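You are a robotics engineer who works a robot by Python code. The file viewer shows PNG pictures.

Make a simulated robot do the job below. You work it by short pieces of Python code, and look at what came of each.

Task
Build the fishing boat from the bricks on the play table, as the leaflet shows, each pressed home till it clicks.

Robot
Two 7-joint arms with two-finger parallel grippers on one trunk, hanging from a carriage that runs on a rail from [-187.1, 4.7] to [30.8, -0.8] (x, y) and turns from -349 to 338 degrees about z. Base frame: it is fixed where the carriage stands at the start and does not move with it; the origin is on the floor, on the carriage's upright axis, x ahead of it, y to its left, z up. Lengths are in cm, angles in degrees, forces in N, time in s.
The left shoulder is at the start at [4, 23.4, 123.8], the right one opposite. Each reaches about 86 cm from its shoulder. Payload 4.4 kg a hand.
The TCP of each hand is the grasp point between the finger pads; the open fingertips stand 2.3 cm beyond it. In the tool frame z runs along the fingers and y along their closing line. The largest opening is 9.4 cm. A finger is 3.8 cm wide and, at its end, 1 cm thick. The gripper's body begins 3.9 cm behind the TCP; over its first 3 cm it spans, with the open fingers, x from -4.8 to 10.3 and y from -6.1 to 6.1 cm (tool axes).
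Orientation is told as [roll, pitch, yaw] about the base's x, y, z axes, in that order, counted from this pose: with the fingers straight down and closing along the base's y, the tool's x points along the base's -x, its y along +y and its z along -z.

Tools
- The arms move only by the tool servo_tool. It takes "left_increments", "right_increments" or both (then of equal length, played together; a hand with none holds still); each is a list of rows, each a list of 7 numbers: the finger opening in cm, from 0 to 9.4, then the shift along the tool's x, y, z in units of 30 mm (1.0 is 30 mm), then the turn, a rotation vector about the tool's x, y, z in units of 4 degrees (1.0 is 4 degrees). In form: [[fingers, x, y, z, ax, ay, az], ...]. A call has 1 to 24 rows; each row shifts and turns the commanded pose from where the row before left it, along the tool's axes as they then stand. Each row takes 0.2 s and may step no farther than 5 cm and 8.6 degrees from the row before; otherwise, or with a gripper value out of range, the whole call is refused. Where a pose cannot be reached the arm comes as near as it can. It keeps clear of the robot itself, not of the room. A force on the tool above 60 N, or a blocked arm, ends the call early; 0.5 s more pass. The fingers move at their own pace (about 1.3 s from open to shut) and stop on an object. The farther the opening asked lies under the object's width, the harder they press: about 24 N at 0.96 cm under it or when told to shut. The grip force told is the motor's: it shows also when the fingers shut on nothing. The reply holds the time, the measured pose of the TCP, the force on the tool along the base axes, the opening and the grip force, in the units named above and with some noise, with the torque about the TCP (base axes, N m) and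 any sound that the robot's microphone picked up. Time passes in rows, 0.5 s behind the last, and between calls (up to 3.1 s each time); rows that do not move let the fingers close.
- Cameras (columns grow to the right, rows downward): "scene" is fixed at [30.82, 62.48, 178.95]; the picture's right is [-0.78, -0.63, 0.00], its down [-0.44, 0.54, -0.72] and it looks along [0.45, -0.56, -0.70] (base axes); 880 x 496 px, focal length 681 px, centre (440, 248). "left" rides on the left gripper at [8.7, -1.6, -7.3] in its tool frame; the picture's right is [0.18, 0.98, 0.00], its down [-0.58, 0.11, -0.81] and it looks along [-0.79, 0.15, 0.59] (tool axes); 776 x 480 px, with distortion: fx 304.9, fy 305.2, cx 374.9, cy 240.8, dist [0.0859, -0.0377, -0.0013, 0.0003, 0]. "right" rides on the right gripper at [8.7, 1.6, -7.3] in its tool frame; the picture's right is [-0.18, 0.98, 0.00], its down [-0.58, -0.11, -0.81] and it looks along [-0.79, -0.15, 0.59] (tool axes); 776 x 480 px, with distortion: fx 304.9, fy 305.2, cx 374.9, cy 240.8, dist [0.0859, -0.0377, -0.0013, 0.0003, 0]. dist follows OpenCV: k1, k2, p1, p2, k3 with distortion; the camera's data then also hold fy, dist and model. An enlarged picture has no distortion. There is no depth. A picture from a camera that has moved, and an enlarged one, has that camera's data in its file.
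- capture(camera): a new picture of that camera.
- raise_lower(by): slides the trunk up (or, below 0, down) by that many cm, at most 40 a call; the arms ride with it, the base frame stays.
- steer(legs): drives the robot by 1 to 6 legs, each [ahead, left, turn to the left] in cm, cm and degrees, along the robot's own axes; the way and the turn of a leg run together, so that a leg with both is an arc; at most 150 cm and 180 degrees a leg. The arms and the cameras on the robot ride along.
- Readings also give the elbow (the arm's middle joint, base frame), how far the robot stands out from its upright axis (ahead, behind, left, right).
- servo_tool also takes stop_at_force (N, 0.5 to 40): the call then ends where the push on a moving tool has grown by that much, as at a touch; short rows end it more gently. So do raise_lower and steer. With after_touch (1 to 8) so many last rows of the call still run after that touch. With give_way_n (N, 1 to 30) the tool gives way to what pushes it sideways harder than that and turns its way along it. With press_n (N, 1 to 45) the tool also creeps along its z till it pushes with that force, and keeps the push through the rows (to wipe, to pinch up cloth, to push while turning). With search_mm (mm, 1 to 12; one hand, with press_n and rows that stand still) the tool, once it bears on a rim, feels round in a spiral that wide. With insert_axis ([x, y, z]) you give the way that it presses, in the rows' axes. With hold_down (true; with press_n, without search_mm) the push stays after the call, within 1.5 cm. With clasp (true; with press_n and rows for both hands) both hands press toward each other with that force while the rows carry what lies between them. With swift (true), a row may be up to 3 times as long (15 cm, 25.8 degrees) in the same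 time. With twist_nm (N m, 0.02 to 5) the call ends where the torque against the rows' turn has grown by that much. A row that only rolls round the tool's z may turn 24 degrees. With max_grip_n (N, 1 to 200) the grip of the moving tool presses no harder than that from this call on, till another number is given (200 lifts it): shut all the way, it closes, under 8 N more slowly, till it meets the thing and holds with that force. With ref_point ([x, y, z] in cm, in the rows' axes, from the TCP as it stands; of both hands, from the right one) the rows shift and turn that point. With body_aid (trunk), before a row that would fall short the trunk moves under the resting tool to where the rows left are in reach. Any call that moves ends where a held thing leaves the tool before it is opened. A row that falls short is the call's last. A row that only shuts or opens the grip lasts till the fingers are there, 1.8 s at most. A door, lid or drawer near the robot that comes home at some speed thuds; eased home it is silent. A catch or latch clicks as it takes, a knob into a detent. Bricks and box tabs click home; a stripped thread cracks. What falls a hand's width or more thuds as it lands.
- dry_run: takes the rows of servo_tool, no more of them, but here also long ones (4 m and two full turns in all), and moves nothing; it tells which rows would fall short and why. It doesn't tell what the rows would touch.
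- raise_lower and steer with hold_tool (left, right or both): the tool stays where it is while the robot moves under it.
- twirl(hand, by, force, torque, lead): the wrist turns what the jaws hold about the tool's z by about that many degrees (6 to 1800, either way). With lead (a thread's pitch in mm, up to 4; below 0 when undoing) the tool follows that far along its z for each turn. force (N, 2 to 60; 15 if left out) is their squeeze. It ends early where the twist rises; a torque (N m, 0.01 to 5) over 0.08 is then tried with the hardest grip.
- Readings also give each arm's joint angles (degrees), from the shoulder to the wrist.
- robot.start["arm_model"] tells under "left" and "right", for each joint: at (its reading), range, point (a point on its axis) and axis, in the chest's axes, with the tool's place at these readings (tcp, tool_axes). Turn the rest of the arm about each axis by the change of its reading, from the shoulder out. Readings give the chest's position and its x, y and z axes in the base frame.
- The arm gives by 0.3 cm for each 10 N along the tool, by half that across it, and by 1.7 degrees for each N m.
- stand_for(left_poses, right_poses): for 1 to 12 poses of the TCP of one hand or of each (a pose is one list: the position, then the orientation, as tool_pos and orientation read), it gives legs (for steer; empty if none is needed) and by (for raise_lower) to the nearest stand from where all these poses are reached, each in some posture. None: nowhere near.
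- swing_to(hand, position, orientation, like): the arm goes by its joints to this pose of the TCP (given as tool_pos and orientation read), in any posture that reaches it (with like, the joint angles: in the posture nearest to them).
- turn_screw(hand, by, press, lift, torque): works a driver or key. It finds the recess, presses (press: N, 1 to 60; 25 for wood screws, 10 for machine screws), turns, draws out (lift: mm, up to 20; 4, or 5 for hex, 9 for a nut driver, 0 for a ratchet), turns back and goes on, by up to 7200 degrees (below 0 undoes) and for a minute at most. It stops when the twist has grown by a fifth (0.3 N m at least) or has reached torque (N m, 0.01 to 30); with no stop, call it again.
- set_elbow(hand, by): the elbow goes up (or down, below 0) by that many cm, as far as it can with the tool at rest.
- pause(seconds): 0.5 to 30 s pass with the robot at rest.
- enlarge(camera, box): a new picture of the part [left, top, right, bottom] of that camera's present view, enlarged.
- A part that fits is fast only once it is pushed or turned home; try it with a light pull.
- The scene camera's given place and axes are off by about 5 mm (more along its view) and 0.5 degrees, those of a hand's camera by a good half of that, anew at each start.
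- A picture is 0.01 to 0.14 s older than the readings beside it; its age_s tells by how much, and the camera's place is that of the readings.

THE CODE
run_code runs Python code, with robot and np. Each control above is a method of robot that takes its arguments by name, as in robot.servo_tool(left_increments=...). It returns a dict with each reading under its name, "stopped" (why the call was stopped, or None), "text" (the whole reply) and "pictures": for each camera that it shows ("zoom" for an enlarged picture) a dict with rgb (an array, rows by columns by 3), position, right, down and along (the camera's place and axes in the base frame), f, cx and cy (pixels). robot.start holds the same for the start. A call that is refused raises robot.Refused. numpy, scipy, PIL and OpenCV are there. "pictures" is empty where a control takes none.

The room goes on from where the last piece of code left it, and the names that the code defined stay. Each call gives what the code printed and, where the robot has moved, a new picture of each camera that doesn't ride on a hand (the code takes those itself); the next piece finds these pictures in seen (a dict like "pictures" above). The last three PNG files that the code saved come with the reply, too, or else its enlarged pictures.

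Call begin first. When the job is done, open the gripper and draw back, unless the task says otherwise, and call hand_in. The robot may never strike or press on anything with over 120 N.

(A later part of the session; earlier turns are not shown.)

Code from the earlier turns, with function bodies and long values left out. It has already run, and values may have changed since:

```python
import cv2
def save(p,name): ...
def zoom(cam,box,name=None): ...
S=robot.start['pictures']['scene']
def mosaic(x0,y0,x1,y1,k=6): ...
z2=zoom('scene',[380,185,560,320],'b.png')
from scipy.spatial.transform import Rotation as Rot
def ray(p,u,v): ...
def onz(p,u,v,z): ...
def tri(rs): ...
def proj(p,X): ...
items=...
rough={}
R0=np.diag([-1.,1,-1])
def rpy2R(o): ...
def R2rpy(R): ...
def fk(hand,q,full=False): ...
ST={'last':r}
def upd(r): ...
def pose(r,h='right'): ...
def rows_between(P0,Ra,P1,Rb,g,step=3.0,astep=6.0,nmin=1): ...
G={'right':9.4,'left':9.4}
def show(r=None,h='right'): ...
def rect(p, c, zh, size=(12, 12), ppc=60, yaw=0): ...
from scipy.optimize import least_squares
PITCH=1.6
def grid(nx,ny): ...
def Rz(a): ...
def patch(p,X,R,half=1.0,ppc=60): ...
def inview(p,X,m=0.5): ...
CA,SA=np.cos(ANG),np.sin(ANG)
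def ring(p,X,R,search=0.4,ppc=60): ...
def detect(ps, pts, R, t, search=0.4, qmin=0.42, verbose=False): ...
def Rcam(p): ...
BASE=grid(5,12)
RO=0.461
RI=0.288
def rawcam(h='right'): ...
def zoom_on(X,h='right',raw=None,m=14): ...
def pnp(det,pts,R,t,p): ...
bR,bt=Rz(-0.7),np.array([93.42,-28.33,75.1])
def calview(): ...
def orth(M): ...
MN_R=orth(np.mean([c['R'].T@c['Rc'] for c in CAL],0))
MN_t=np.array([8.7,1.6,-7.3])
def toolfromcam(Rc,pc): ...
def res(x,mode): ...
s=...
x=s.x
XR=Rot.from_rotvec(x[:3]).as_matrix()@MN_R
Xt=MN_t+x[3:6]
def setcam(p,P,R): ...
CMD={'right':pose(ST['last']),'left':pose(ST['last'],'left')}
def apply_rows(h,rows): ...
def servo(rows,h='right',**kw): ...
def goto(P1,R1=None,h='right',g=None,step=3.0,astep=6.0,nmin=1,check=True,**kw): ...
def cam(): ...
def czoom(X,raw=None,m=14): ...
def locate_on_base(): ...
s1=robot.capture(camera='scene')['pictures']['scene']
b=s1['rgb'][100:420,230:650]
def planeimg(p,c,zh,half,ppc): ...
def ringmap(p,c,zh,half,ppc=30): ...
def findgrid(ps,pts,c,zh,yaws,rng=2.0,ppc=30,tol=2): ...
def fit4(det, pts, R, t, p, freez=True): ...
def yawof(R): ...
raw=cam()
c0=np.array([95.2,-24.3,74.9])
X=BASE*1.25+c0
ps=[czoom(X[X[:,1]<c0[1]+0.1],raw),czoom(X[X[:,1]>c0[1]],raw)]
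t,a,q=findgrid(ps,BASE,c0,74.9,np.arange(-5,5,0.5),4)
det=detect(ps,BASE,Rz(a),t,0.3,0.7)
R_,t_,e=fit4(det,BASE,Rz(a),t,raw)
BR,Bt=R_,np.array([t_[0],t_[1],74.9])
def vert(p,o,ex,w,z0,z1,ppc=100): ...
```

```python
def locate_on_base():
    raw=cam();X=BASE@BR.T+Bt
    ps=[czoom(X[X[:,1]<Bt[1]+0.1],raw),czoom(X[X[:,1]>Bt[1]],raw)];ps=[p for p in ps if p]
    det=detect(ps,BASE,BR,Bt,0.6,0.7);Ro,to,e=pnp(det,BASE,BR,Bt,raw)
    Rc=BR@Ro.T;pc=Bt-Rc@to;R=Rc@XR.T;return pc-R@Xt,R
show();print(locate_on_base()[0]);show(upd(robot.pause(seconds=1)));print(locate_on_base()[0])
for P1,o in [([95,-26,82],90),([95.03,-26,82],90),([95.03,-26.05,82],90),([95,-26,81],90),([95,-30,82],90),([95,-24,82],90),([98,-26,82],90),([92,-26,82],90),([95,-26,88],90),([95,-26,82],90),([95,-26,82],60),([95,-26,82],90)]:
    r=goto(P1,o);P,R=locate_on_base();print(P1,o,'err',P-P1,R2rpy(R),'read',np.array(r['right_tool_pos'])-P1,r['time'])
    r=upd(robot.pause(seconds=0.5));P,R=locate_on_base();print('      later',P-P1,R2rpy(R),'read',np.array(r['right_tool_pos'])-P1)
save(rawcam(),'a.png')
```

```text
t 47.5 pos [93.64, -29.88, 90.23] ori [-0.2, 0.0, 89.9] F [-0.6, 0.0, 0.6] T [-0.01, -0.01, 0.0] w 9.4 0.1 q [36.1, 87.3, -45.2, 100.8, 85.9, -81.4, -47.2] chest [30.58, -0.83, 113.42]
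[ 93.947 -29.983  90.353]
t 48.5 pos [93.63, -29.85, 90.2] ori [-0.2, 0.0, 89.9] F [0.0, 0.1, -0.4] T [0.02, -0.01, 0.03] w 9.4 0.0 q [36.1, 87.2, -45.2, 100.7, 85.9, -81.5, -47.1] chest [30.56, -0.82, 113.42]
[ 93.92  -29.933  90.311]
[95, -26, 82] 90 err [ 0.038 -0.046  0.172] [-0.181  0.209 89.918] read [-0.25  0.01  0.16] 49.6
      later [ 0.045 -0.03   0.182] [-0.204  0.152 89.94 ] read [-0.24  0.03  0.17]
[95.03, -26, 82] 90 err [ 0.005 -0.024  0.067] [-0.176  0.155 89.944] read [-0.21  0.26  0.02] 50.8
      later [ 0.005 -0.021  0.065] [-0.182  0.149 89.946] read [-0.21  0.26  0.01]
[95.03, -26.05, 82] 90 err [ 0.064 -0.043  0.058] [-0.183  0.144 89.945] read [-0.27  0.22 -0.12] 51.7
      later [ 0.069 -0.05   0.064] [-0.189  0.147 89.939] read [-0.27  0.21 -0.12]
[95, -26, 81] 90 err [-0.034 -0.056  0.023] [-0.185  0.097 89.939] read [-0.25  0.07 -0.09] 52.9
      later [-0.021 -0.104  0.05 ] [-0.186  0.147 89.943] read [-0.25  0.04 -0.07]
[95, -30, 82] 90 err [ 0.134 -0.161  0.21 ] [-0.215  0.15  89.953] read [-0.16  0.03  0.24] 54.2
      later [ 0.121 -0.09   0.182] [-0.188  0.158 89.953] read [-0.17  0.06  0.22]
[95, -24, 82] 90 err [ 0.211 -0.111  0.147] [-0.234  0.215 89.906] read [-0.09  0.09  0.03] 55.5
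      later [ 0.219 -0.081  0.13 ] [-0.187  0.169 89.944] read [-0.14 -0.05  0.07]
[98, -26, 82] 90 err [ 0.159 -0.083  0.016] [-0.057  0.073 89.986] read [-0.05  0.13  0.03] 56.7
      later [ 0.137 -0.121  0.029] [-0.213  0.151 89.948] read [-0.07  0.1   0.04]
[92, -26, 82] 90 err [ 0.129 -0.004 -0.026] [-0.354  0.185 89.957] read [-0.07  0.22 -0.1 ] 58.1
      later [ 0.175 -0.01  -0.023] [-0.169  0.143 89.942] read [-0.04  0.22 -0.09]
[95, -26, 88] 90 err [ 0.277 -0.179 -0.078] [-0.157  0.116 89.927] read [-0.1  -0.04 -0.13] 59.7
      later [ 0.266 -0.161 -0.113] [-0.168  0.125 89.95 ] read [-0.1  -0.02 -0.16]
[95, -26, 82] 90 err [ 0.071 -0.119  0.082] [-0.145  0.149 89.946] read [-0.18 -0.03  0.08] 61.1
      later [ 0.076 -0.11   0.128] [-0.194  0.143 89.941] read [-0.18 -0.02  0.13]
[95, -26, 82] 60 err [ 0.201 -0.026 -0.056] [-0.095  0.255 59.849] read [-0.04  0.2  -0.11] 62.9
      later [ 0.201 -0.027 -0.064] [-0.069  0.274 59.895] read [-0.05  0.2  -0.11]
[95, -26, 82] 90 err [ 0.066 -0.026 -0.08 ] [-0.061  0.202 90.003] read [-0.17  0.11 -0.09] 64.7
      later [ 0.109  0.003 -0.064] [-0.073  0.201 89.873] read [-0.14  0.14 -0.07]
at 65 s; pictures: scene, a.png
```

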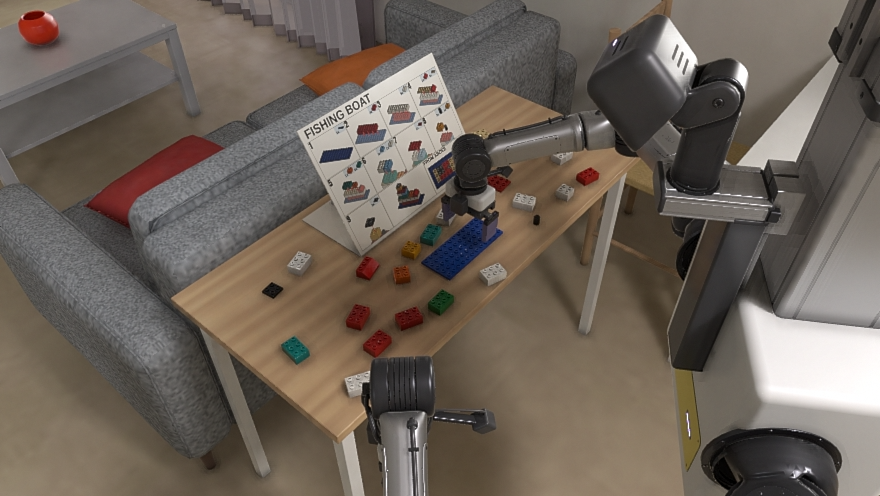

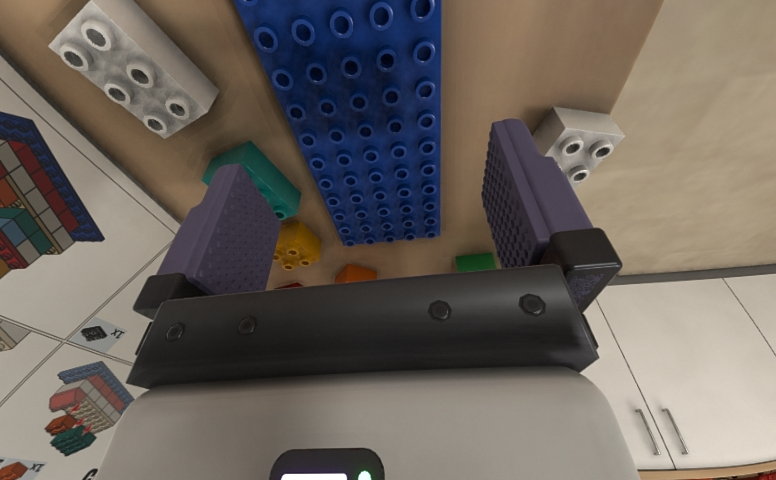

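```python
P,R=locate_on_base();CMD['right']=(P,R)
goto([95,-29,82],90);upd(robot.pause(seconds=0.5));P,R=locate_on_base();print(P,R2rpy(R))
B23=grid(2,3);B22=grid(2,2);P34=grid(4,3)
raw=setcam(rawcam(),P,R);c0=rough['W4']+[1.2,0.3,0];c0[2]=76.18
z=czoom(grid(5,5)+c0,raw)
t,a,q=findgrid(z,B23,c0,c0[2],np.arange(-90,90,3),2);det=detect(z,B23,Rz(a),t,0.3,0.6);R_,t_,e=fit4(det,B23,Rz(a),t,raw);print(len(det),t_,yawof(R_),e,q)
z=czoom(np.r_[grid(4,5)*0.8,grid(3,4)-[0,0,2.4]]@R_.T+t_,raw,4);save(z,'a.png')
sg=np.sign((raw['position']-t_)@R_[:,0])
v1=vert(z,t_+sg*R_[:,0]*1.59,R_[:,1],3,t_[2]-3,t_[2]+0.5)
v2=vert(z,t_+sg*R_[:,0]*0.8,R_[:,1],3,t_[2]-3,t_[2]+0.5)
save(cv2.resize(np.vstack([v1,v2]),None,fx=1.5,fy=1.5),'b.png')
```

```text
[ 95.05  -28.933  82.152] [-0.085  0.223 89.842]
6 [104.59  -29.978  76.173] 17.60655890176711 0.0005056995694970269 0.57224065
at 67 s; pictures: scene, a.png, b.png
```

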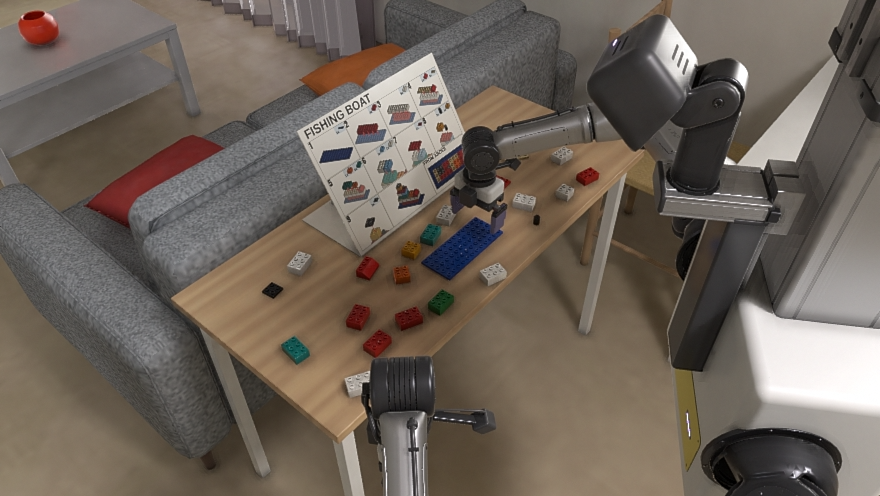

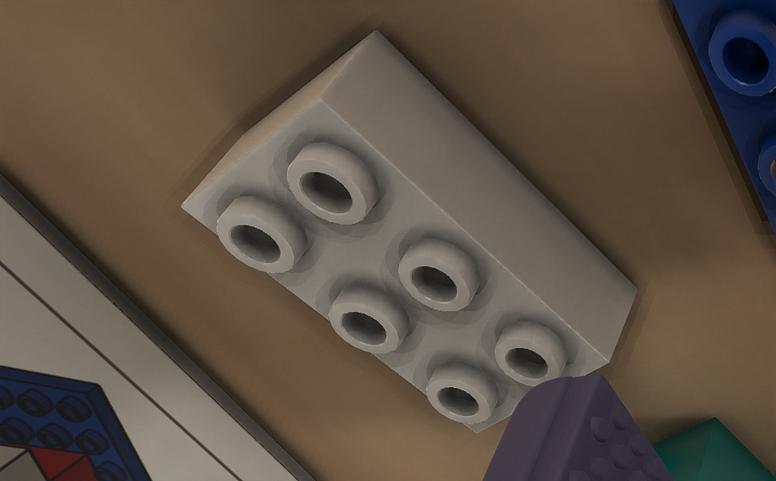

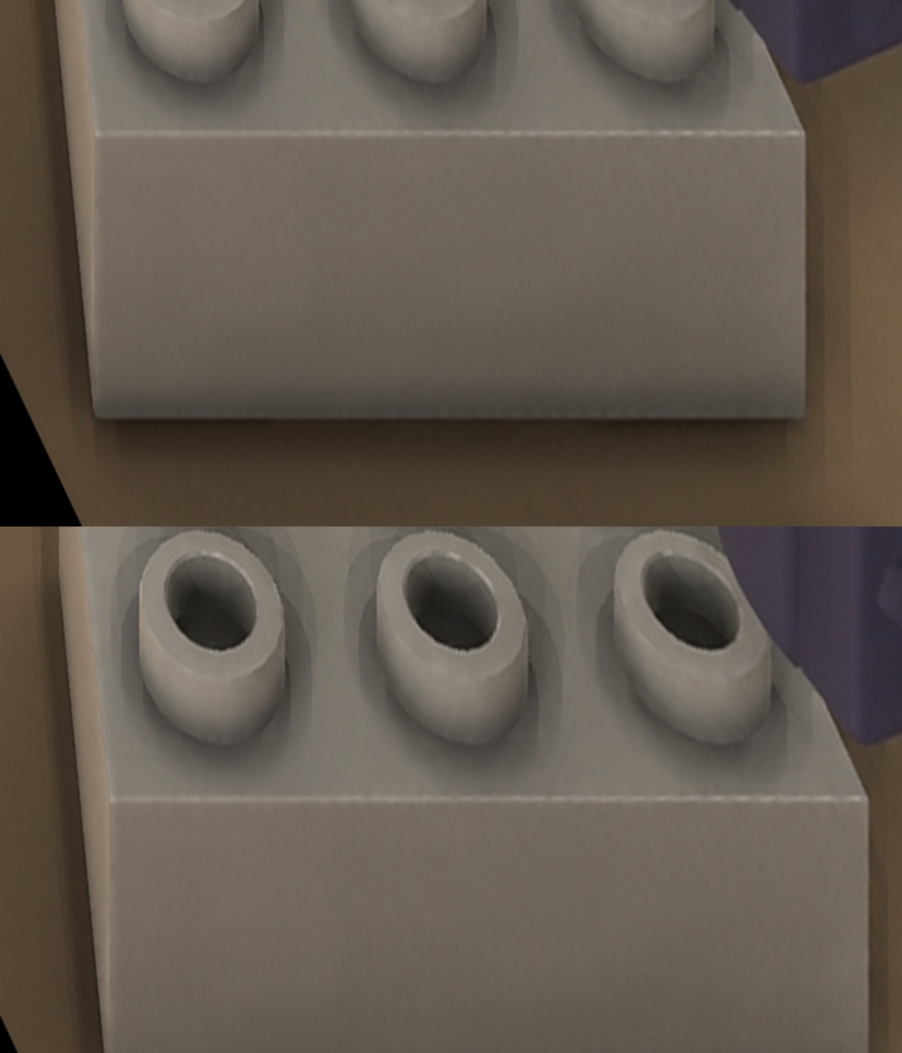

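```python
SH=0.42;ZT=74.9-0.64-SH
B13=grid(1,3);B11=grid(1,1)
KIND={k:(B23,1.92) for k in items}
for k in('OR','MU','W22'):KIND[k]=(B22,1.92)
KIND['Kp']=(B22,.64);KIND['SL']=(B13,1.92);KIND['CY']=(B11,1.92)
for k in('TP1','TP2','RP'):KIND[k]=(P34,.64)
t,a,q=findgrid(z2,BASE,[92,-28.8,75],74.9,np.arange(-5,5,0.5),3);print('base',t,a,q,' true [93.14,-28.59]')
off=np.array([93.14,-28.59,74.9])-t
OBJ={}
for k,(p,u,v,h) in items.items():
    pts,h=KIND[k];zz_=ZT+h+SH;c0=onz(p,u,v-2,zz_)
    t,a,q=findgrid(p,pts,c0,zz_,np.arange(-90,90,1.5) if len(pts)>1 else [0],1.5,tol=1)
    OBJ[k]=(t+off,a);print(k,t+off,a,round(q,2),'d0',(t-c0)[:2])
import matplotlib
```

```text
base [ 92.233 -28.933  74.9  ] -1.0 0.5749762  true [93.14,-28.59]
W1 [119.025   2.01   76.18 ] 16.5 0.54 d0 [0.067 0.133]
Kp [118.221  10.473  74.9  ] -82.5 0.56 d0 [0.1   0.033]
SL [107.561  -5.86   76.18 ] 16.5 0.53 d0 [1.167 0.   ]
OR [99.802 -9.119 76.18 ] -39.0 0.54 d0 [ 0.1   -0.067]
MU [103.186 -16.057  76.18 ] -76.5 0.56 d0 [ 0.167 -0.033]
R1 [99.017  4.988 76.18 ] 19.5 0.53 d0 [0.067 0.133]
R2 [90.918 -1.042 76.18 ] -25.5 0.54 d0 [0.1   0.067]
R3 [91.551  7.449 76.18 ] 1.5 0.55 d0 [0.1 0. ]
GR [88.628 -8.329 76.18 ] 1.5 0.57 d0 [0.    0.067]
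T1 [102.628  18.325  76.18 ] 82.5 0.56 d0 [0.133 0.133]
W2 [87.788 16.271 76.18 ] -31.5 0.55 d0 [0.1   0.067]
W3 [ 84.944 -21.279  76.18 ] -19.5 0.58 d0 [0.033 0.   ]
T2 [102.906 -22.479  76.18 ] 15.0 0.59 d0 [ 0.2   -0.133]
W4 [104.214 -29.799  76.18 ] 18.0 0.56 d0 [ 0.1   -0.133]
W5 [ 92.864 -44.856  76.18 ] -72.0 0.56 d0 [ 0.  -0.1]
CY [ 87.113 -41.403  76.18 ] 0 0.56 d0 [-0.067 -0.067]
W22 [ 87.233 -53.918  76.18 ] -88.5 0.51 d0 [ 0.133 -0.433]
TP1 [116.236 -60.425  74.9  ] -22.5 0.54 d0 [ 0.167 -0.2  ]
TP2 [105.819 -59.724  74.9  ] 57.0 0.56 d0 [ 0.167 -0.233]
RP [102.966 -47.368  74.9  ] 4.5 0.52 d0 [ 0.167 -0.2  ]
LB [ 99.034 -77.725  76.18 ] 88.5 0.53 d0 [ 0.167 -0.3  ]
W6 [ 95.478 -66.04   76.18 ] -7.5 0.56 d0 [ 0.1 -0.4]
R4 [ 86.114 -62.735  76.18 ] -15.0 0.53 d0 [ 0.    -0.333]
Traceback (most recent call last):
  File "code21", line 15, in <module>
    import matplotlib
ModuleNotFoundError: No module named 'matplotlib'
at 67 s; pictures: none, as the robot has not moved
```

```python
def settle(s=0.5): return upd(robot.pause(seconds=s))
def grip(g,n=1,**kw):
    return servo([[g,0,0,0,0,0,0]]*n,**kw)
def measure(pts,t,a,rng=1.2,da=6,R=None,raw=None,name=None,freez=True,qmin=0.6):
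    raw=raw or cam()
    ext=np.r_[pts+[1,1,0],pts+[-1,1,0],pts+[1,-1,0],pts+[-1,-1,0]]
    z=czoom(ext@Rz(a).T+t,raw,10+8*rng)
    if name: save(z,name)
    t1,a1,q=findgrid(z,pts,t,t[2],np.arange(a-da,a+da+.1,1.5) if len(pts)>1 else [a],rng)
    det=detect(z,pts,Rz(a1),t1,0.3,qmin)
    if len(det)<min(3,len(pts)): raise RuntimeError('few studs %d q=%.2f'%(len(det),q))
    R_,t_,e=fit4(det,pts,Rz(a1),t1,raw,freez and len(det)>2)
    return t_,yawof(R_),len(det),e
def near(a,ref,m=180): return a+m*np.round((ref-a)/m)
def above(k,yaw_ref=20,h=5.0,g=6.6,off=0.0,zsafe=86):
    t,a=OBJ[k];pts,hh=KIND[k];a=near(a,yaw_ref,90 if len(pts)==4 else 180)
    P,R=CMD['right']
    if P[2]<zsafe-0.1: goto([P[0],P[1],zsafe])
    xt=rpy2R([0,0,a])[:,0]
    goto(np.r_[(t+off*xt)[:2],zsafe],a,g=g)
    goto(np.r_[(t+off*xt)[:2],ZT+2.3+h],a);settle()
    t,a,n,e=measure(pts,t,a,name='b.png');print(k,'at',t,round(a,2),n,round(e,4))
    OBJ[k]=(t,a)
above('R2',off=0.5)
save(rawcam(),'a.png');show()
```

```text
cmd/reading differ [90.467 -0.827 86.   ] [89.98 -0.82 85.99]
R2 at [91.109 -1.264 76.201] -25.75 6 0.002
t 73.1 pos [90.17, -0.55, 81.18] ori [-0.2, 0.1, -25.2] F [0.4, 0.0, 0.3] T [-0.01, 0.02, 0.0] w 6.6 0.1 q [43.7, 44.7, -49.7, 97.5, 59.7, -97.5, 94.4] chest [30.6, -0.6, 113.77]
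at 73 s; pictures: scene, b.png, a.png
```

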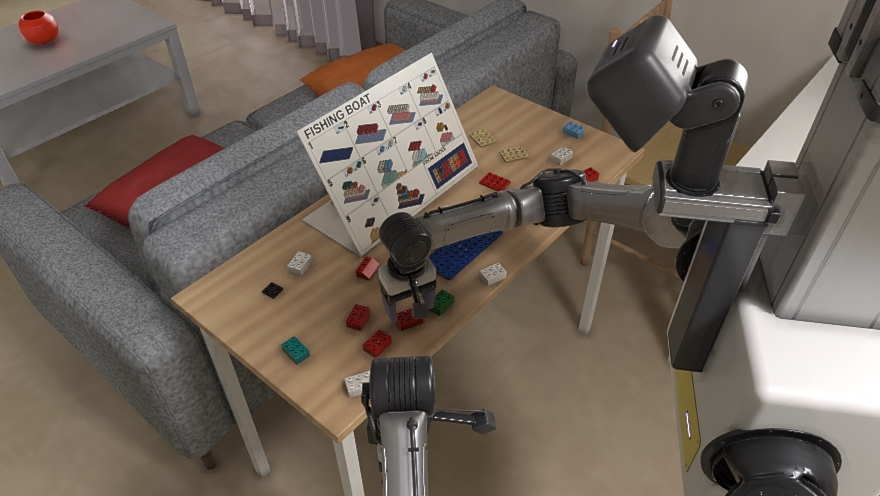

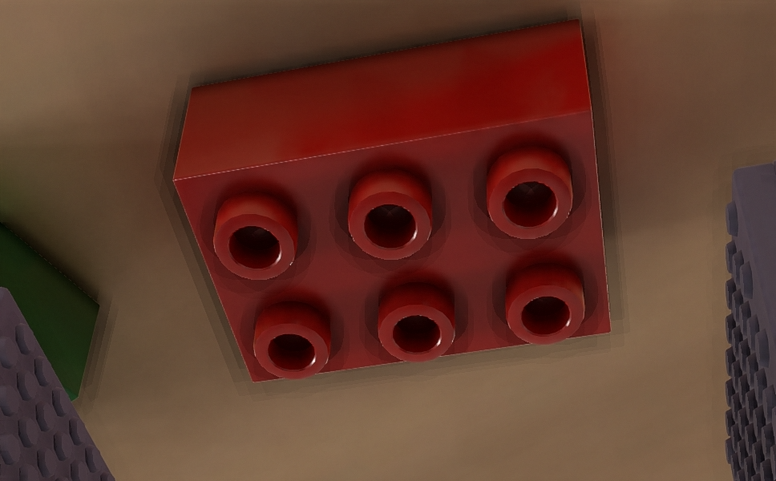

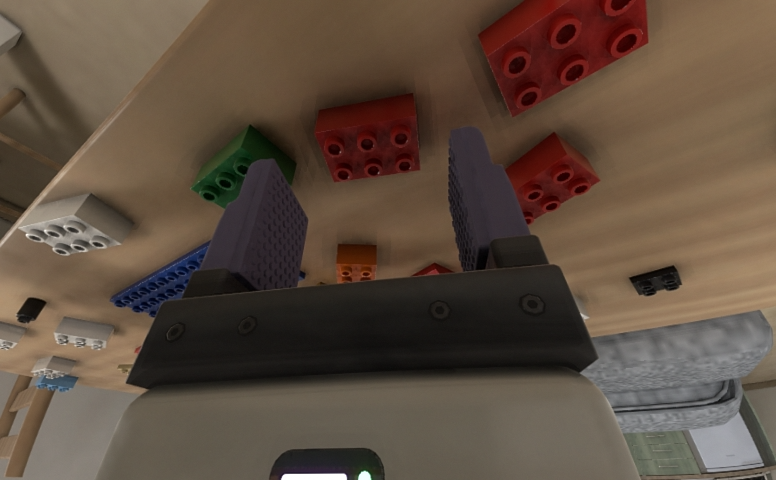

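```python
def over(k,h,off=0.0,name='b.png'):
    t,a=OBJ[k];xt=rpy2R([0,0,a])[:,0]
    goto(np.r_[(t+off*xt)[:2],ZT+2.3+h],a);settle()
    t,a,n,e=measure(KIND[k][0],t,a,0.6,3,name=name);OBJ[k]=(t,a)
    P,R=CMD['right'];print(k,'at',t,round(a,2),n,round(e,4),'in tool',R.T@(t-P))
over('R2',2.8,0.5);over('R2',0.7,0.5)
P,R=CMD['right'];print(P);show()
r=servo([[6.6,0,0,0.1/3,0,0,0]]*12,stop_at_force=2.5);print(r['text'])
r=settle();show()
t,a,n,e=measure(B23,*OBJ['R2'],0.8,3,name='b.png');P,R=CMD['right'];print('in tool',R.T@(t-P))
```

```text
R2 at [90.974 -1.272 76.236] -25.3 6 0.0039 in tool [-0.382 -0.066  2.704]
R2 at [90.968 -1.122 76.25 ] -25.26 6 0.0036 in tool [-0.431  0.133  0.59 ]
[90.522 -1.058 76.84 ]
t 75.6 pos [90.26, -1.04, 76.87] ori [0.0, -0.1, -25.1] F [-0.9, -0.2, 0.2] T [0.03, -0.01, 0.04] w 6.6 0.0 q [40.6, 43.8, -50.7, 93.7, 56.9, -92.5, 92.2] chest [30.6, -0.6, 113.77]
STOPPED: stopped in row 8 (right hand): the force on the tool changed by as much as was asked; the commanded pose now lies on the row's line, as far along as the tool got
time: 77.7
left_tool_pos: [63.52, 29.8, 94.99]
left_orientation: [0.0, 0.1, 30.0]
left_ft_force: [0.0, 0.6, 0.4]
left_torque: [0.01, 0.02, -0.04]
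left_gripper_width: 9.39
left_gripper_force: 0.1
left_joint angles: [60.3, 27.8, -58.6, 117.1, 72.4, -115.3, 78.1]
left_elbow: [41.36, 49.82, 97.98]
right_tool_pos: [90.14, -1.0, 76.34]
right_orientation: [0.0, -0.1, -25.1]
right_ft_force: [-0.1, -0.4, 0.2]
right_torque: [0.0, 0.0, 0.01]
right_gripper_width: 6.6
right_gripper_force: 0.0
right_joint angles: [40.1, 43.8, -50.8, 93.8, 56.5, -92.1, 92.3]
right_elbow: [75.02, -30.07, 93.1]
right joints allow a turn about the tool's z of: [110.0, -270.0]
trunk travel left (down, up): [-27.5, 49.5]
robot x, y, heading: [30.33, -0.67, 29.7]
stands out: [57.0, 9.4, 46.2, 56.0]
chest position: [30.6, -0.6, 113.77]
chest axes: [[0.8665, 0.4992, 0.0], [-0.4992, 0.8665, 0.0], [0.0, 0.0, 1.0]]
stopped in row 8 (right hand): the force on the tool changed by as much as was asked; the commanded pose now lies on the row's line, as far along as the tool got
t 78.2 pos [90.14, -0.99, 76.34] ori [0.0, -0.1, -25.1] F [-0.9, 0.7, -0.3] T [0.03, 0.0, 0.0] w 6.6 0.1 q [40.1, 43.8, -50.8, 93.8, 56.5, -92.1, 92.3] chest [30.59, -0.6, 113.77]
in tool [-0.667  0.27   0.194]
at 78 s; pictures: scene, b.png
```

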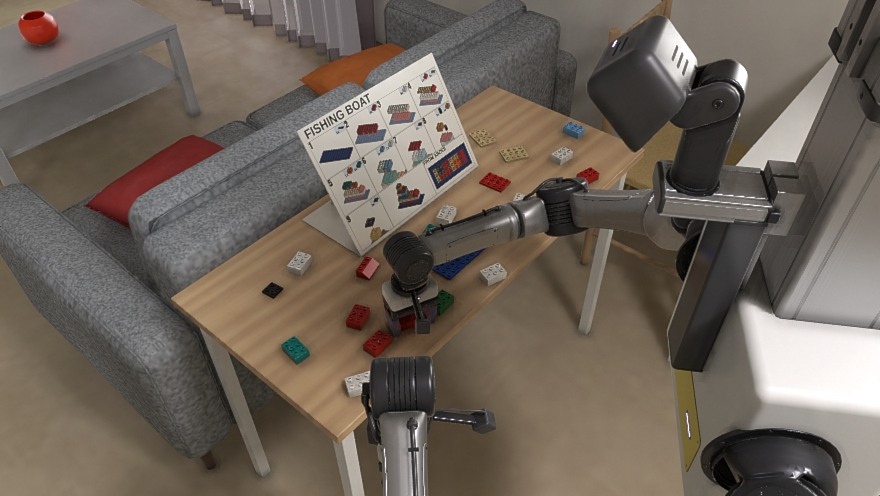

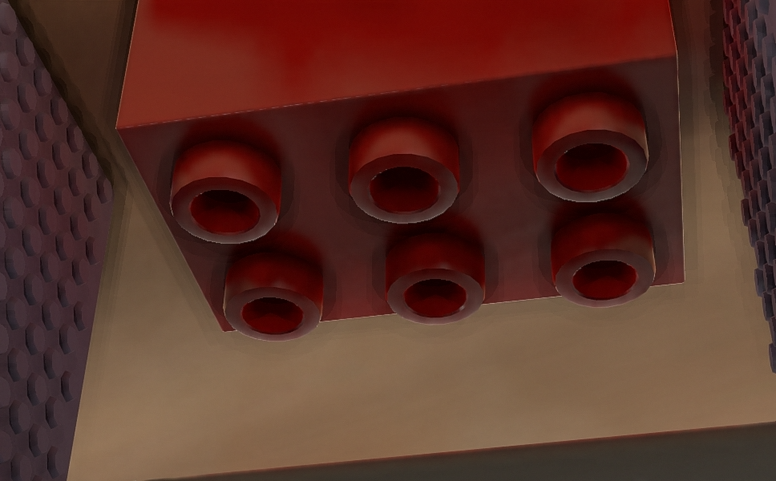

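```python
def force(s=0.6):
    r=settle(s);return np.array(r['right_ft_force']),np.array(r['right_torque'])
def stepz(d,dx=0,dy=0,**kw): return servo([[G['right'],dx/3,dy/3,d/3,0,0,0]],**kw)
for i in range(6):
    stepz(0.1);F,T=force()
    t,a,n,e=measure(B23,*OBJ['R2'],0.8,3,name='b.png');P,R=CMD['right'];print('in tool',R.T@(t-P),F,T,ST['last']['right_tool_pos'])
    if F[2]>5: break
stepz(-0.6);settle();t,a,n,e=measure(B23,*OBJ['R2'],0.8,3,name='b.png');P,R=CMD['right'];print('in tool',R.T@(t-P));OBJ['R2']=(t,a)
```

```text
in tool [-0.647  0.276  0.166] [-0.7 -1.3  2.4] [ 0.06 -0.04 -0.01] [90.14, -0.99, 76.33]
in tool [-0.652  0.276  0.162] [-1.9 -0.6  5.9] [ 0.04 -0.04 -0.02] [90.14, -0.99, 76.33]
in tool [-0.656  0.292  0.491]
at 81 s; pictures: scene, b.png
```

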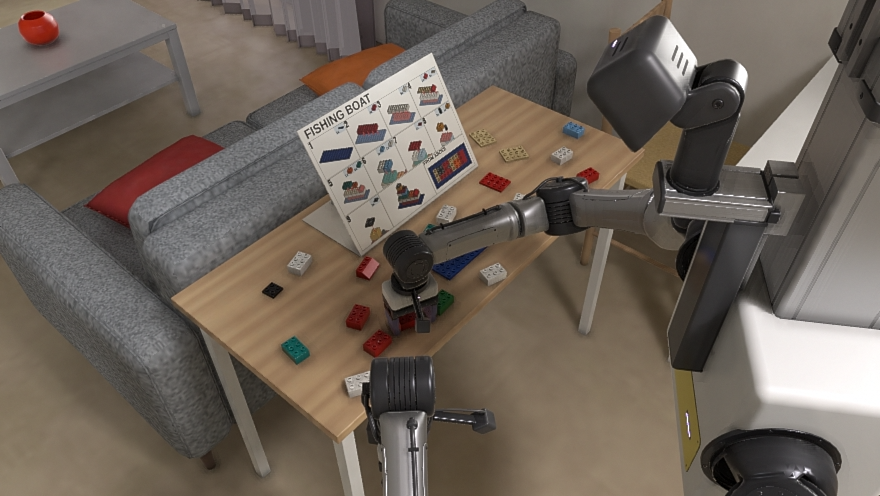

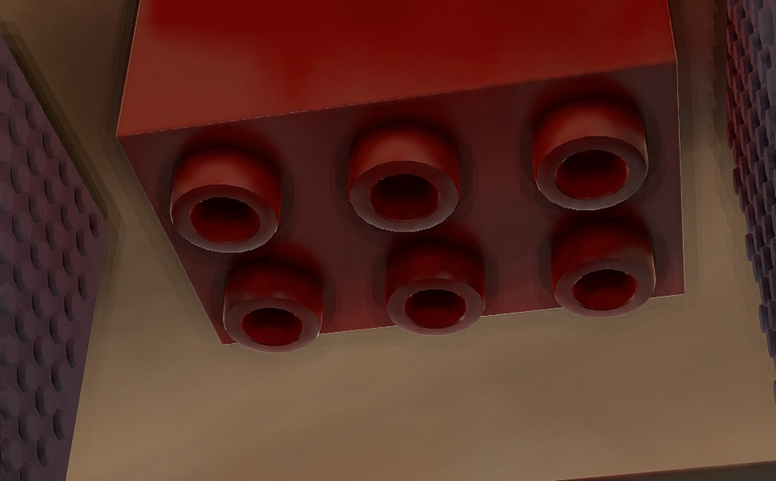

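```python
Xt=Xt+np.array([0,0,-0.207]);dz=74.03-ZT;ZT=74.03;Bt=Bt+[0,0,dz]
for k in OBJ: OBJ[k]=(np.r_[OBJ[k][0][:2],ZT+KIND[k][1]+SH],OBJ[k][1])
def resync_z(k,t):
    # trust the table height: shift the tracked pose so that the measured studs are at their true height
    d=ZT+KIND[k][1]+SH-t[2];P,R=CMD['right'];CMD['right']=(P+[0,0,d],R);return t+[0,0,d]
def over(k,h,off=0.0,name='b.png'):
    t,a=OBJ[k];xt=rpy2R([0,0,a])[:,0]
    goto(np.r_[(t+off*xt)[:2],ZT+2.3+h],a);settle()
    t,a,n,e=measure(KIND[k][0],t,a,0.6,3,name=name)
    if n>2: t=resync_z(k,t)
    OBJ[k]=(t,a)
    P,R=CMD['right'];print(k,'at',t,round(a,2),n,round(e,4),'in tool',R.T@(t-P),'tip over table %.2f'%(P[2]-2.3-ZT))
def inhand(pts,t0,name='c.png',six=True):
    # pose of the held piece in a level frame turned with the tool (x' = -tool x, z' up)
    raw=setcam(rawcam(),np.zeros(3),R0)
    t,a,n,e=measure(pts,t0,0,0.7,4,raw=raw,name=name)
    R=Rz(a)
    if six and len(pts)>3:
        ext=np.r_[pts+[1,1,0],pts+[-1,1,0],pts+[1,-1,0],pts+[-1,-1,0]]
        z=czoom(ext@R.T+t,raw,4);det=detect(z,pts,R,t,0.25,0.6)
        Ro,to,e=pnp(det,pts,R,t,raw);Rc=Rcam(raw);R=Rc@Ro;t=Rc@to+raw['position'];n=len(det)
    print('in hand',t,Rot.from_matrix(R).as_euler('xyz',degrees=True),n,round(e,4))
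    return R,t
over('R2',0.75,0.5);over('R2',0.75,0.5)
r=grip(0,1);r=settle();show();print(r['text'][-200:])
hR,ht=inhand(B23,np.array([0.5,0,-0.7]))
P,R=CMD['right'];r=goto(P+[0,0,5]);settle();show()
hR,ht=inhand(B23,ht);save(rawcam(),'a.png')
```

```text
R2 at [90.828 -1.046 76.37 ] -25.28 6 0.0056 in tool [-0.486 -0.042  0.663] tip over table 0.70
R2 at [90.829 -0.927 76.37 ] -25.17 6 0.0044 in tool [-0.45   0.108  0.657] tip over table 0.70
t 85.0 pos [90.32, -1.03, 76.95] ori [-0.1, -0.1, -25.1] F [0.6, -0.3, 0.4] T [0.01, -0.02, 0.01] w 4.64 24.1 q [40.7, 43.8, -50.5, 93.9, 56.9, -92.9, 92.2] chest [30.6, -0.6, 113.77]
5, 49.5]
robot x, y, heading: [30.33, -0.67, 29.7]
stands out: [57.3, 9.4, 46.2, 56.0]
chest position: [30.6, -0.6, 113.77]
chest axes: [[0.8665, 0.4992, 0.0], [-0.4992, 0.8665, 0.0], [0.0, 0.0, 1.0]]
in hand [ 0.5   -0.058 -0.767] [ 0.742 -6.658  0.984] 5 0.0335
t 86.4 pos [90.29, -0.78, 82.19] ori [-0.1, 0.0, -25.2] F [0.2, 0.5, -0.1] T [-0.03, -0.01, -0.02] w 4.64 24.1 q [43.9, 44.9, -48.3, 98.2, 60.1, -98.9, 94.2] chest [30.59, -0.6, 113.77]
in hand [ 0.455 -0.04  -0.659] [ 0.377 -0.606  0.242] 6 0.0023
at 86 s; pictures: scene, b.png, c.png, a.png
```

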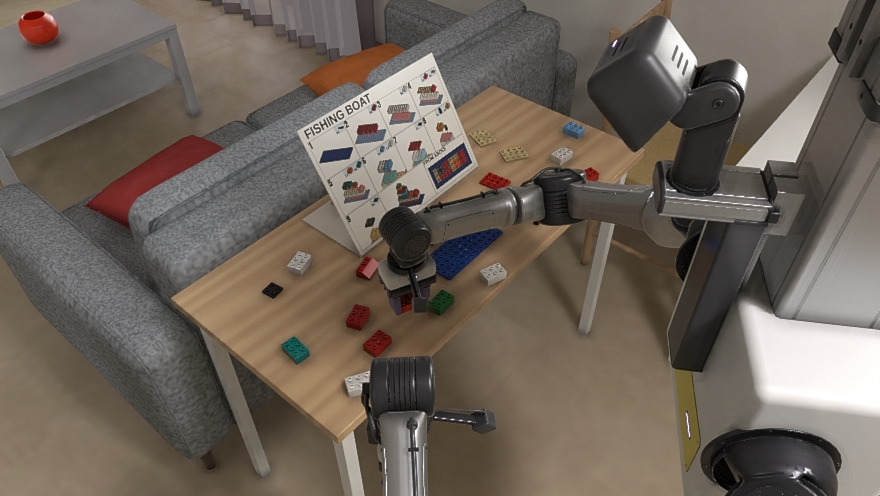

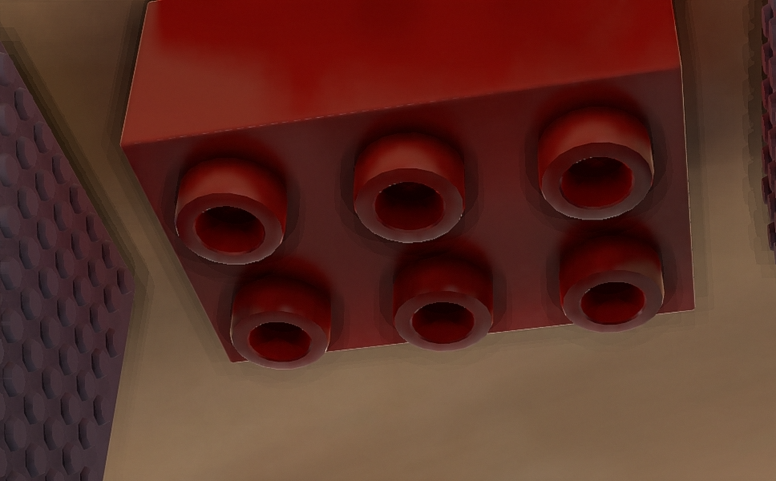

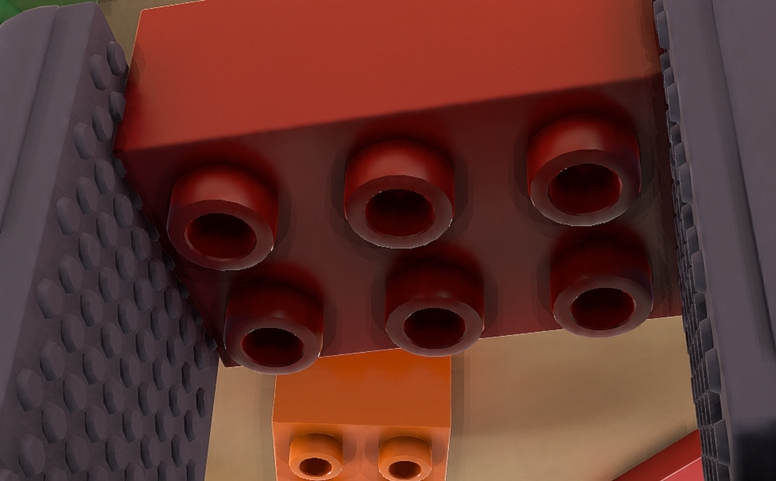

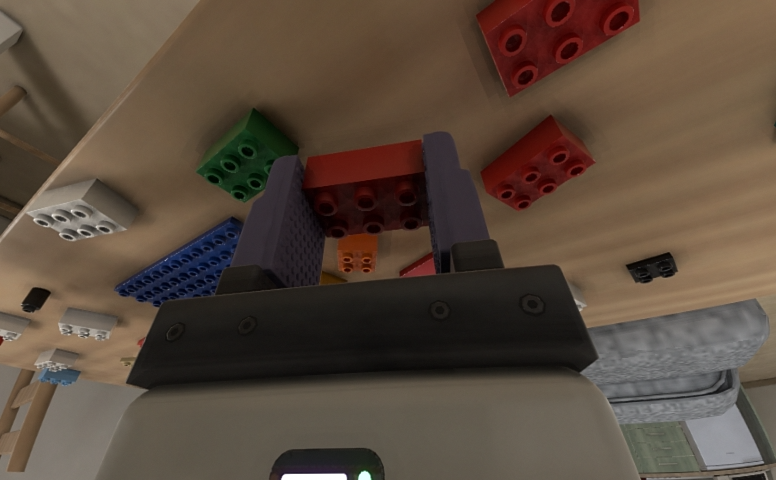

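```python
def cell(i,j): return np.array([(j-2)*PITCH,(5.5-i)*PITCH])
# model frame: z=0 at the base's stud tops. A piece: i0,i1,j0,j1,top (height of its stud tops), h
MODEL=[dict(n='base',i=(0,11),j=(0,4),top=0.0,h=0.64)]
def piece_box(m):
    a=cell(m['i'][1],m['j'][0])-0.8;b=cell(m['i'][0],m['j'][1])+0.8
    return np.r_[a,m['top']-SH-m['h']],np.r_[b,m['top']-SH]
def exposed():
    out=[]
    for m in MODEL:
        si=m.get('si',m['i'])
        for i in range(si[0],si[1]+1):
            for j in range(m['j'][0],m['j'][1]+1):
                if not any(o['top']>m['top']+.01 and abs(o['top']-o['h']-m['top'])<.01 and o['i'][0]<=i<=o['i'][1] and o['j'][0]<=j<=o['j'][1] for o in MODEL):
                    out.append(np.r_[cell(i,j),m['top']])
    return np.array(out)
def hits(o,X,lo,hi):
    d=X-o;d[np.abs(d)<1e-9]=1e-9
    t1=(lo-o)/d;t2=(hi-o)/d
    tn=np.minimum(t1,t2).max(1);tf=np.maximum(t1,t2).min(1)
    return (tn<tf)&(tf>0)&(tn<0.995)
HELD={}
def visible(pts,raw):
    P,R=CMD['right'];ok=np.ones(len(pts),bool);w=ST['last']['right_gripper_width']/2
    tb=[(np.array([-2,w-.05,-4]),np.array([2,w+1.6,2.35])),(np.array([-2,-w-1.6,-4]),np.array([2,-w+.05,2.35])),(np.array([-2.6,-6.2,-8]),np.array([2.6,6.2,-3.8]))]
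    if HELD:
        c=R0@HELD['t'];e=HELD['ext'];tb.append((c-[e[0],e[1],0],c+[e[0],e[1],SH+HELD['h']]))
    for d in ([.4,0,0],[-.4,0,0],[0,.4,0],[0,-.4,0]):
        X=pts+d;o=BR.T@(raw['position']-Bt)
        for m in MODEL: ok&=~hits(o,X,*piece_box(m))
        Xw=X@BR.T+Bt;Xt_=(Xw-P)@R
        for lo,hi in tb: ok&=~hits(Xt,Xt_,lo,hi)
        uv=proj(raw,Xw);ok&=(uv[:,0]>3)&(uv[:,0]<773)&(uv[:,1]>3)&(uv[:,1]<477)&((Xw-raw['position'])@raw['along']>3)
    return ok
def tiles(X,raw,maxw=210,maxh=130):
    uv=proj(raw,X);w,h=np.ptp(uv,axis=0)
    if len(X)<3 or (w<maxw and h<maxh):
        ext=np.concatenate([X+d for d in([.8,0,0],[-.8,0,0],[0,.8,0],[0,-.8,0])]);z=czoom(ext,raw,6);return [z] if z else []
    ax=0 if w/maxw>h/maxh else 1;m=uv[:,ax]<(uv[:,ax].min()+uv[:,ax].max())/2
    return tiles(X[m],raw,maxw,maxh)+tiles(X[~m],raw,maxw,maxh)
def robust_pnp(det,pts,R,t,raw,thr=0.02):
    while True:
        Ro,to,e=pnp(det,pts,R,t,raw)
        c=pts[[d[0] for d in det]]@Ro.T+to;xy=np.array([d[1] for d in det])
        er=np.linalg.norm((c[:,:2]/c[:,2:]-xy)*c[:,2:],axis=1)
        if er.max()<thr or len(det)<=5: return Ro,to,e,det
        det=[d for d,x in zip(det,er) if x<max(thr,er.max()*0.7)]
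        if len(det)<4: raise RuntimeError('pnp failed')
def track(search=0.55,quiet=False,update=True):
    global BR,Bt
    raw=cam();pts=exposed();pts=pts[visible(pts,raw)]
    ps=tiles(pts@BR.T+Bt,raw);ST['tiles']=ps
    det=detect(ps,pts,BR,Bt,search,0.6)
    if len(det)<5: raise RuntimeError('track: %d of %d'%(len(det),len(pts)))
    Ro,to,e,det=robust_pnp(det,pts,BR,Bt,raw)
    # tool in the model frame
    Rc=Ro.T;pc=-Rc@to;Rm=Rc@XR.T;Pm=pc-Rm@Xt
    P,R=CMD['right']
    D=R@Rm.T;ya=np.degrees(np.arctan2(D[1,0]-D[0,1],D[0,0]+D[1,1]))
    nBR=Rz(ya);nBt=np.r_[(P-nBR@Pm)[:2],ZT+0.64+SH]
    if not quiet: print('  track %d/%d e=%.4f base %s %.2f moved %s tool tilt %s'%(len(det),len(pts),e,nBt[:2],ya,(nBt-Bt)[:2],R2rpy(nBR@Rm)[:2]))
    if update:
        BR,Bt=nBR,nBt;CMD['right']=(BR@Pm+Bt,BR@Rm if len(det)>=8 else R)
    return Pm,Rm,len(det),len(pts)
def inhand(name='c.png',six=False):
    pts=HELD['pts'];raw=setcam(rawcam(),np.zeros(3),R0);R=HELD['R'];t=HELD['t']
    ext=np.r_[pts+[1,1,0],pts+[-1,1,0],pts+[1,-1,0],pts+[-1,-1,0]]
    z=czoom(ext@R.T+t,raw,10)
    if name: save(z,name)
    R=Rz(yawof(R));det=detect(z,pts,R,t,0.45,0.5)
    if len(det)<min(3,len(pts)): raise RuntimeError('inhand: %d studs'%len(det))
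    R_,t_,e=fit4(det,pts,R,t,raw,len(det)>2)
    while e>0.012 and len(det)>4:
        best=min(((fit4(det[:i]+det[i+1:],pts,R,t,raw),i) for i in range(len(det))),key=lambda x:x[0][2])
        (R_,t_,e),i=best;det=det[:i]+det[i+1:]
    s=''
    if len(det)>=4:
        Ro,to,e6=pnp(det,pts,R_,t_,raw);Rc=Rcam(raw);s='6dof %s %s %.4f'%(Rc@to+raw['position'],Rot.from_matrix(Rc@Ro).as_euler('xyz',degrees=True),e6)
        if six and e6<0.006: R_,t_=Rc@Ro,Rc@to+raw['position']
    HELD['R'],HELD['t']=R_,t_
    print('  in hand',t_,'%.2f'%yawof(R_),len(det),round(e,4),s)
def target_tool(tg,gap,yaw=90):
    # tool pose (world) with the held piece's studs 'gap' above their final place
    c=np.r_[(cell(tg.get('si',tg['i'])[0],tg['j'][0])+cell(tg.get('si',tg['i'])[1],tg['j'][1]))/2,tg['top']+gap]
    Rl=BR@Rz(yaw)@HELD['R'].T          # level tool frame in the world
    return BR@c+Bt-Rl@HELD['t'],Rl@R0
def err(tg,yaw=90):
    P,R=CMD['right'];Rl=R@R0
    c=BR.T@(P+Rl@HELD['t']-Bt);Rh=Rz(-yaw)@BR.T@Rl@HELD['R']
    c0=np.r_[(cell(tg.get('si',tg['i'])[0],tg['j'][0])+cell(tg.get('si',tg['i'])[1],tg['j'][1]))/2,tg['top']]
    return c-c0,Rot.from_matrix(Rh).as_euler('xyz',degrees=True)
def find_base(rng=4.5):
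    global BR,Bt
    raw=cam();pts=exposed();top=max(set(np.round(pts[:,2],2)),key=lambda z:(np.abs(pts[:,2]-z)<.01).sum());pts=pts[np.abs(pts[:,2]-top)<.01]*[1,1,0]
    X=(BASE*1.3)@BR.T+Bt+[0,0,top];ps=[czoom(X[X[:,1]<Bt[1]+0.1],raw),czoom(X[X[:,1]>Bt[1]],raw)];ps=[p for p in ps if p]
    a0=yawof(BR);t,a,q=findgrid(ps,pts,Bt,Bt[2]+top,np.arange(a0-6,a0+6.1,0.75),rng)
    print('  base found',t[:2],round(a,2),'q %.2f'%q,'shift',(t-Bt)[:2]);BR,Bt=Rz(a),np.r_[t[:2],Bt[2]]
HELD.update(pts=B23,R=np.eye(3),t=ht,ext=(1.6,2.4),h=1.92)
inhand()
tg=dict(n='R2',i=(2,3),j=(1,3),top=1.92,h=1.92)
P,R=CMD['right'];goto([P[0],P[1],86]);goto([94,-32,88],89);settle();find_base();track()
goto(*target_tool(tg,2.5));settle();track();inhand();print(err(tg));save(rawcam(),'a.png')
```

```text
in hand [ 0.459 -0.041 -0.664] 0.06 6 0.0055 6dof [ 0.467 -0.044 -0.671] [ 0.395 -0.66   0.27 ] 0.0019
  base found [ 95.086 -24.461] -0.14 q 0.27 shift [-0.433  0.067]
  track 25/25 e=0.0006 base [ 95.178 -24.471] -0.73 moved [ 0.092 -0.011] tool tilt [-0.014  0.234]
  track 16/16 e=0.0007 base [ 95.254 -24.466] -0.75 moved [0.076 0.006] tool tilt [ 0.177 -0.178]
  in hand [ 0.448 -0.037 -0.661] -0.16 6 0.0027 6dof [ 0.452 -0.038 -0.665] [ 0.158 -0.302 -0.068] 0.0014
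(array([-0.084, -0.016,  2.734]), array([ 0.177, -0.178, -0.207]))
at 94 s; pictures: scene, c.png, a.png
```

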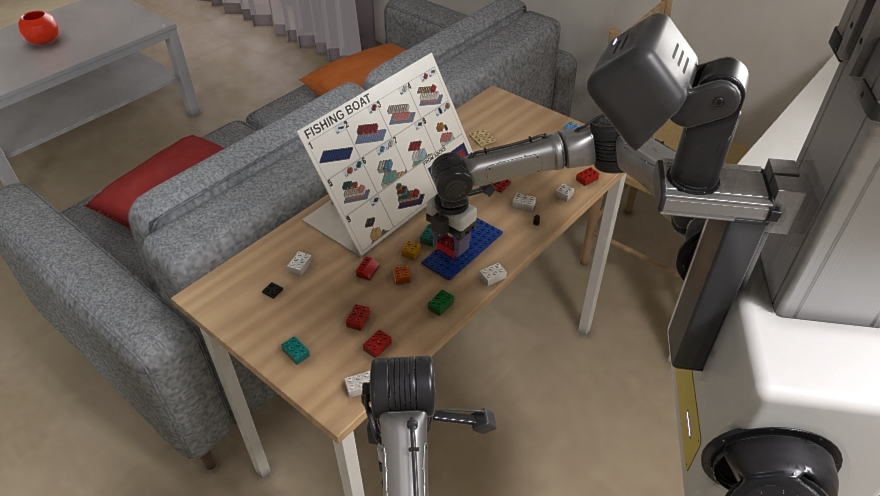

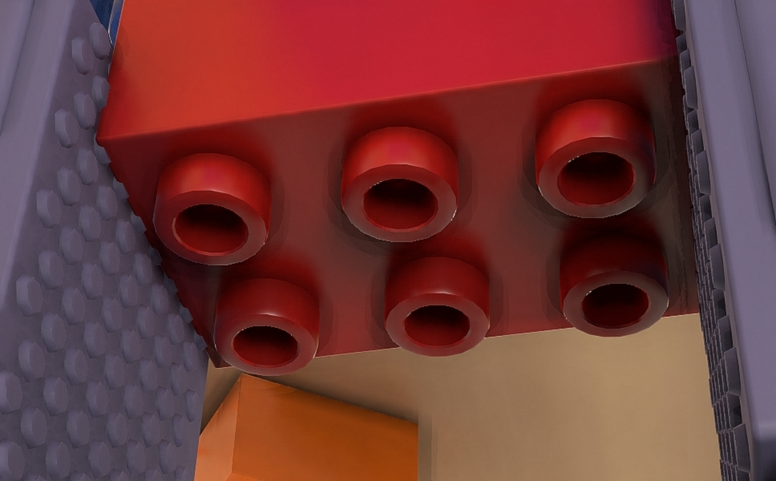

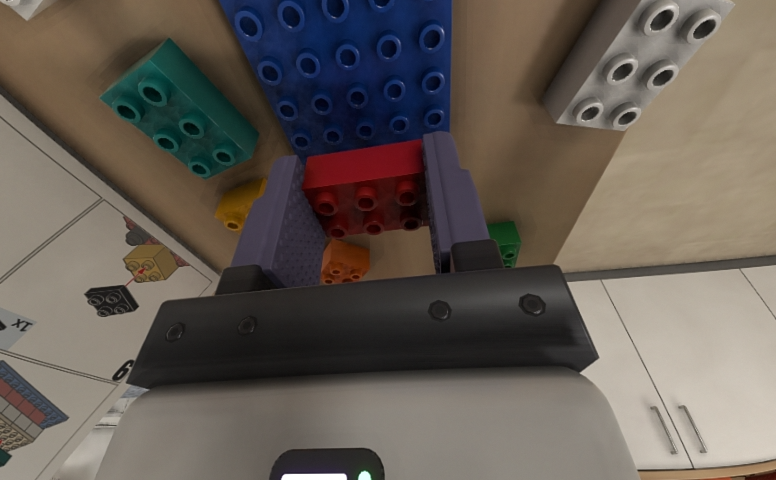

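```python
def align(tg,gap,yaw=90,tol=0.04,n=5):
    for i in range(n):
        goto(*target_tool(tg,gap,yaw));settle();track(0.4,quiet=True);e,o=err(tg,yaw);print('  err',e,o)
        if np.abs(e[:2]).max()<tol and abs(o[2])<0.4 and abs(e[2]-gap)<0.15: break
align(tg,0.75)
def sceneview(name='a.png',box=[405,195,525,290]): return zoom('scene',box,name)
sceneview();save(rawcam(),'b.png')
```

```text
cmd/reading differ [ 95.275 -20.114  78.421] [ 95.36 -19.69  78.15]
  err [-0.063  0.182  0.548] [0.009 0.126 0.337]
  err [ 0.149 -0.049  0.768] [ 0.009  0.09  -0.157]
  err [-0.08  -0.11   0.655] [ 0.015  0.092 -0.158]
  err [-0.005 -0.025  0.793] [-0.04  -0.28   0.159]
at 99 s; pictures: scene, a.png, b.png
```

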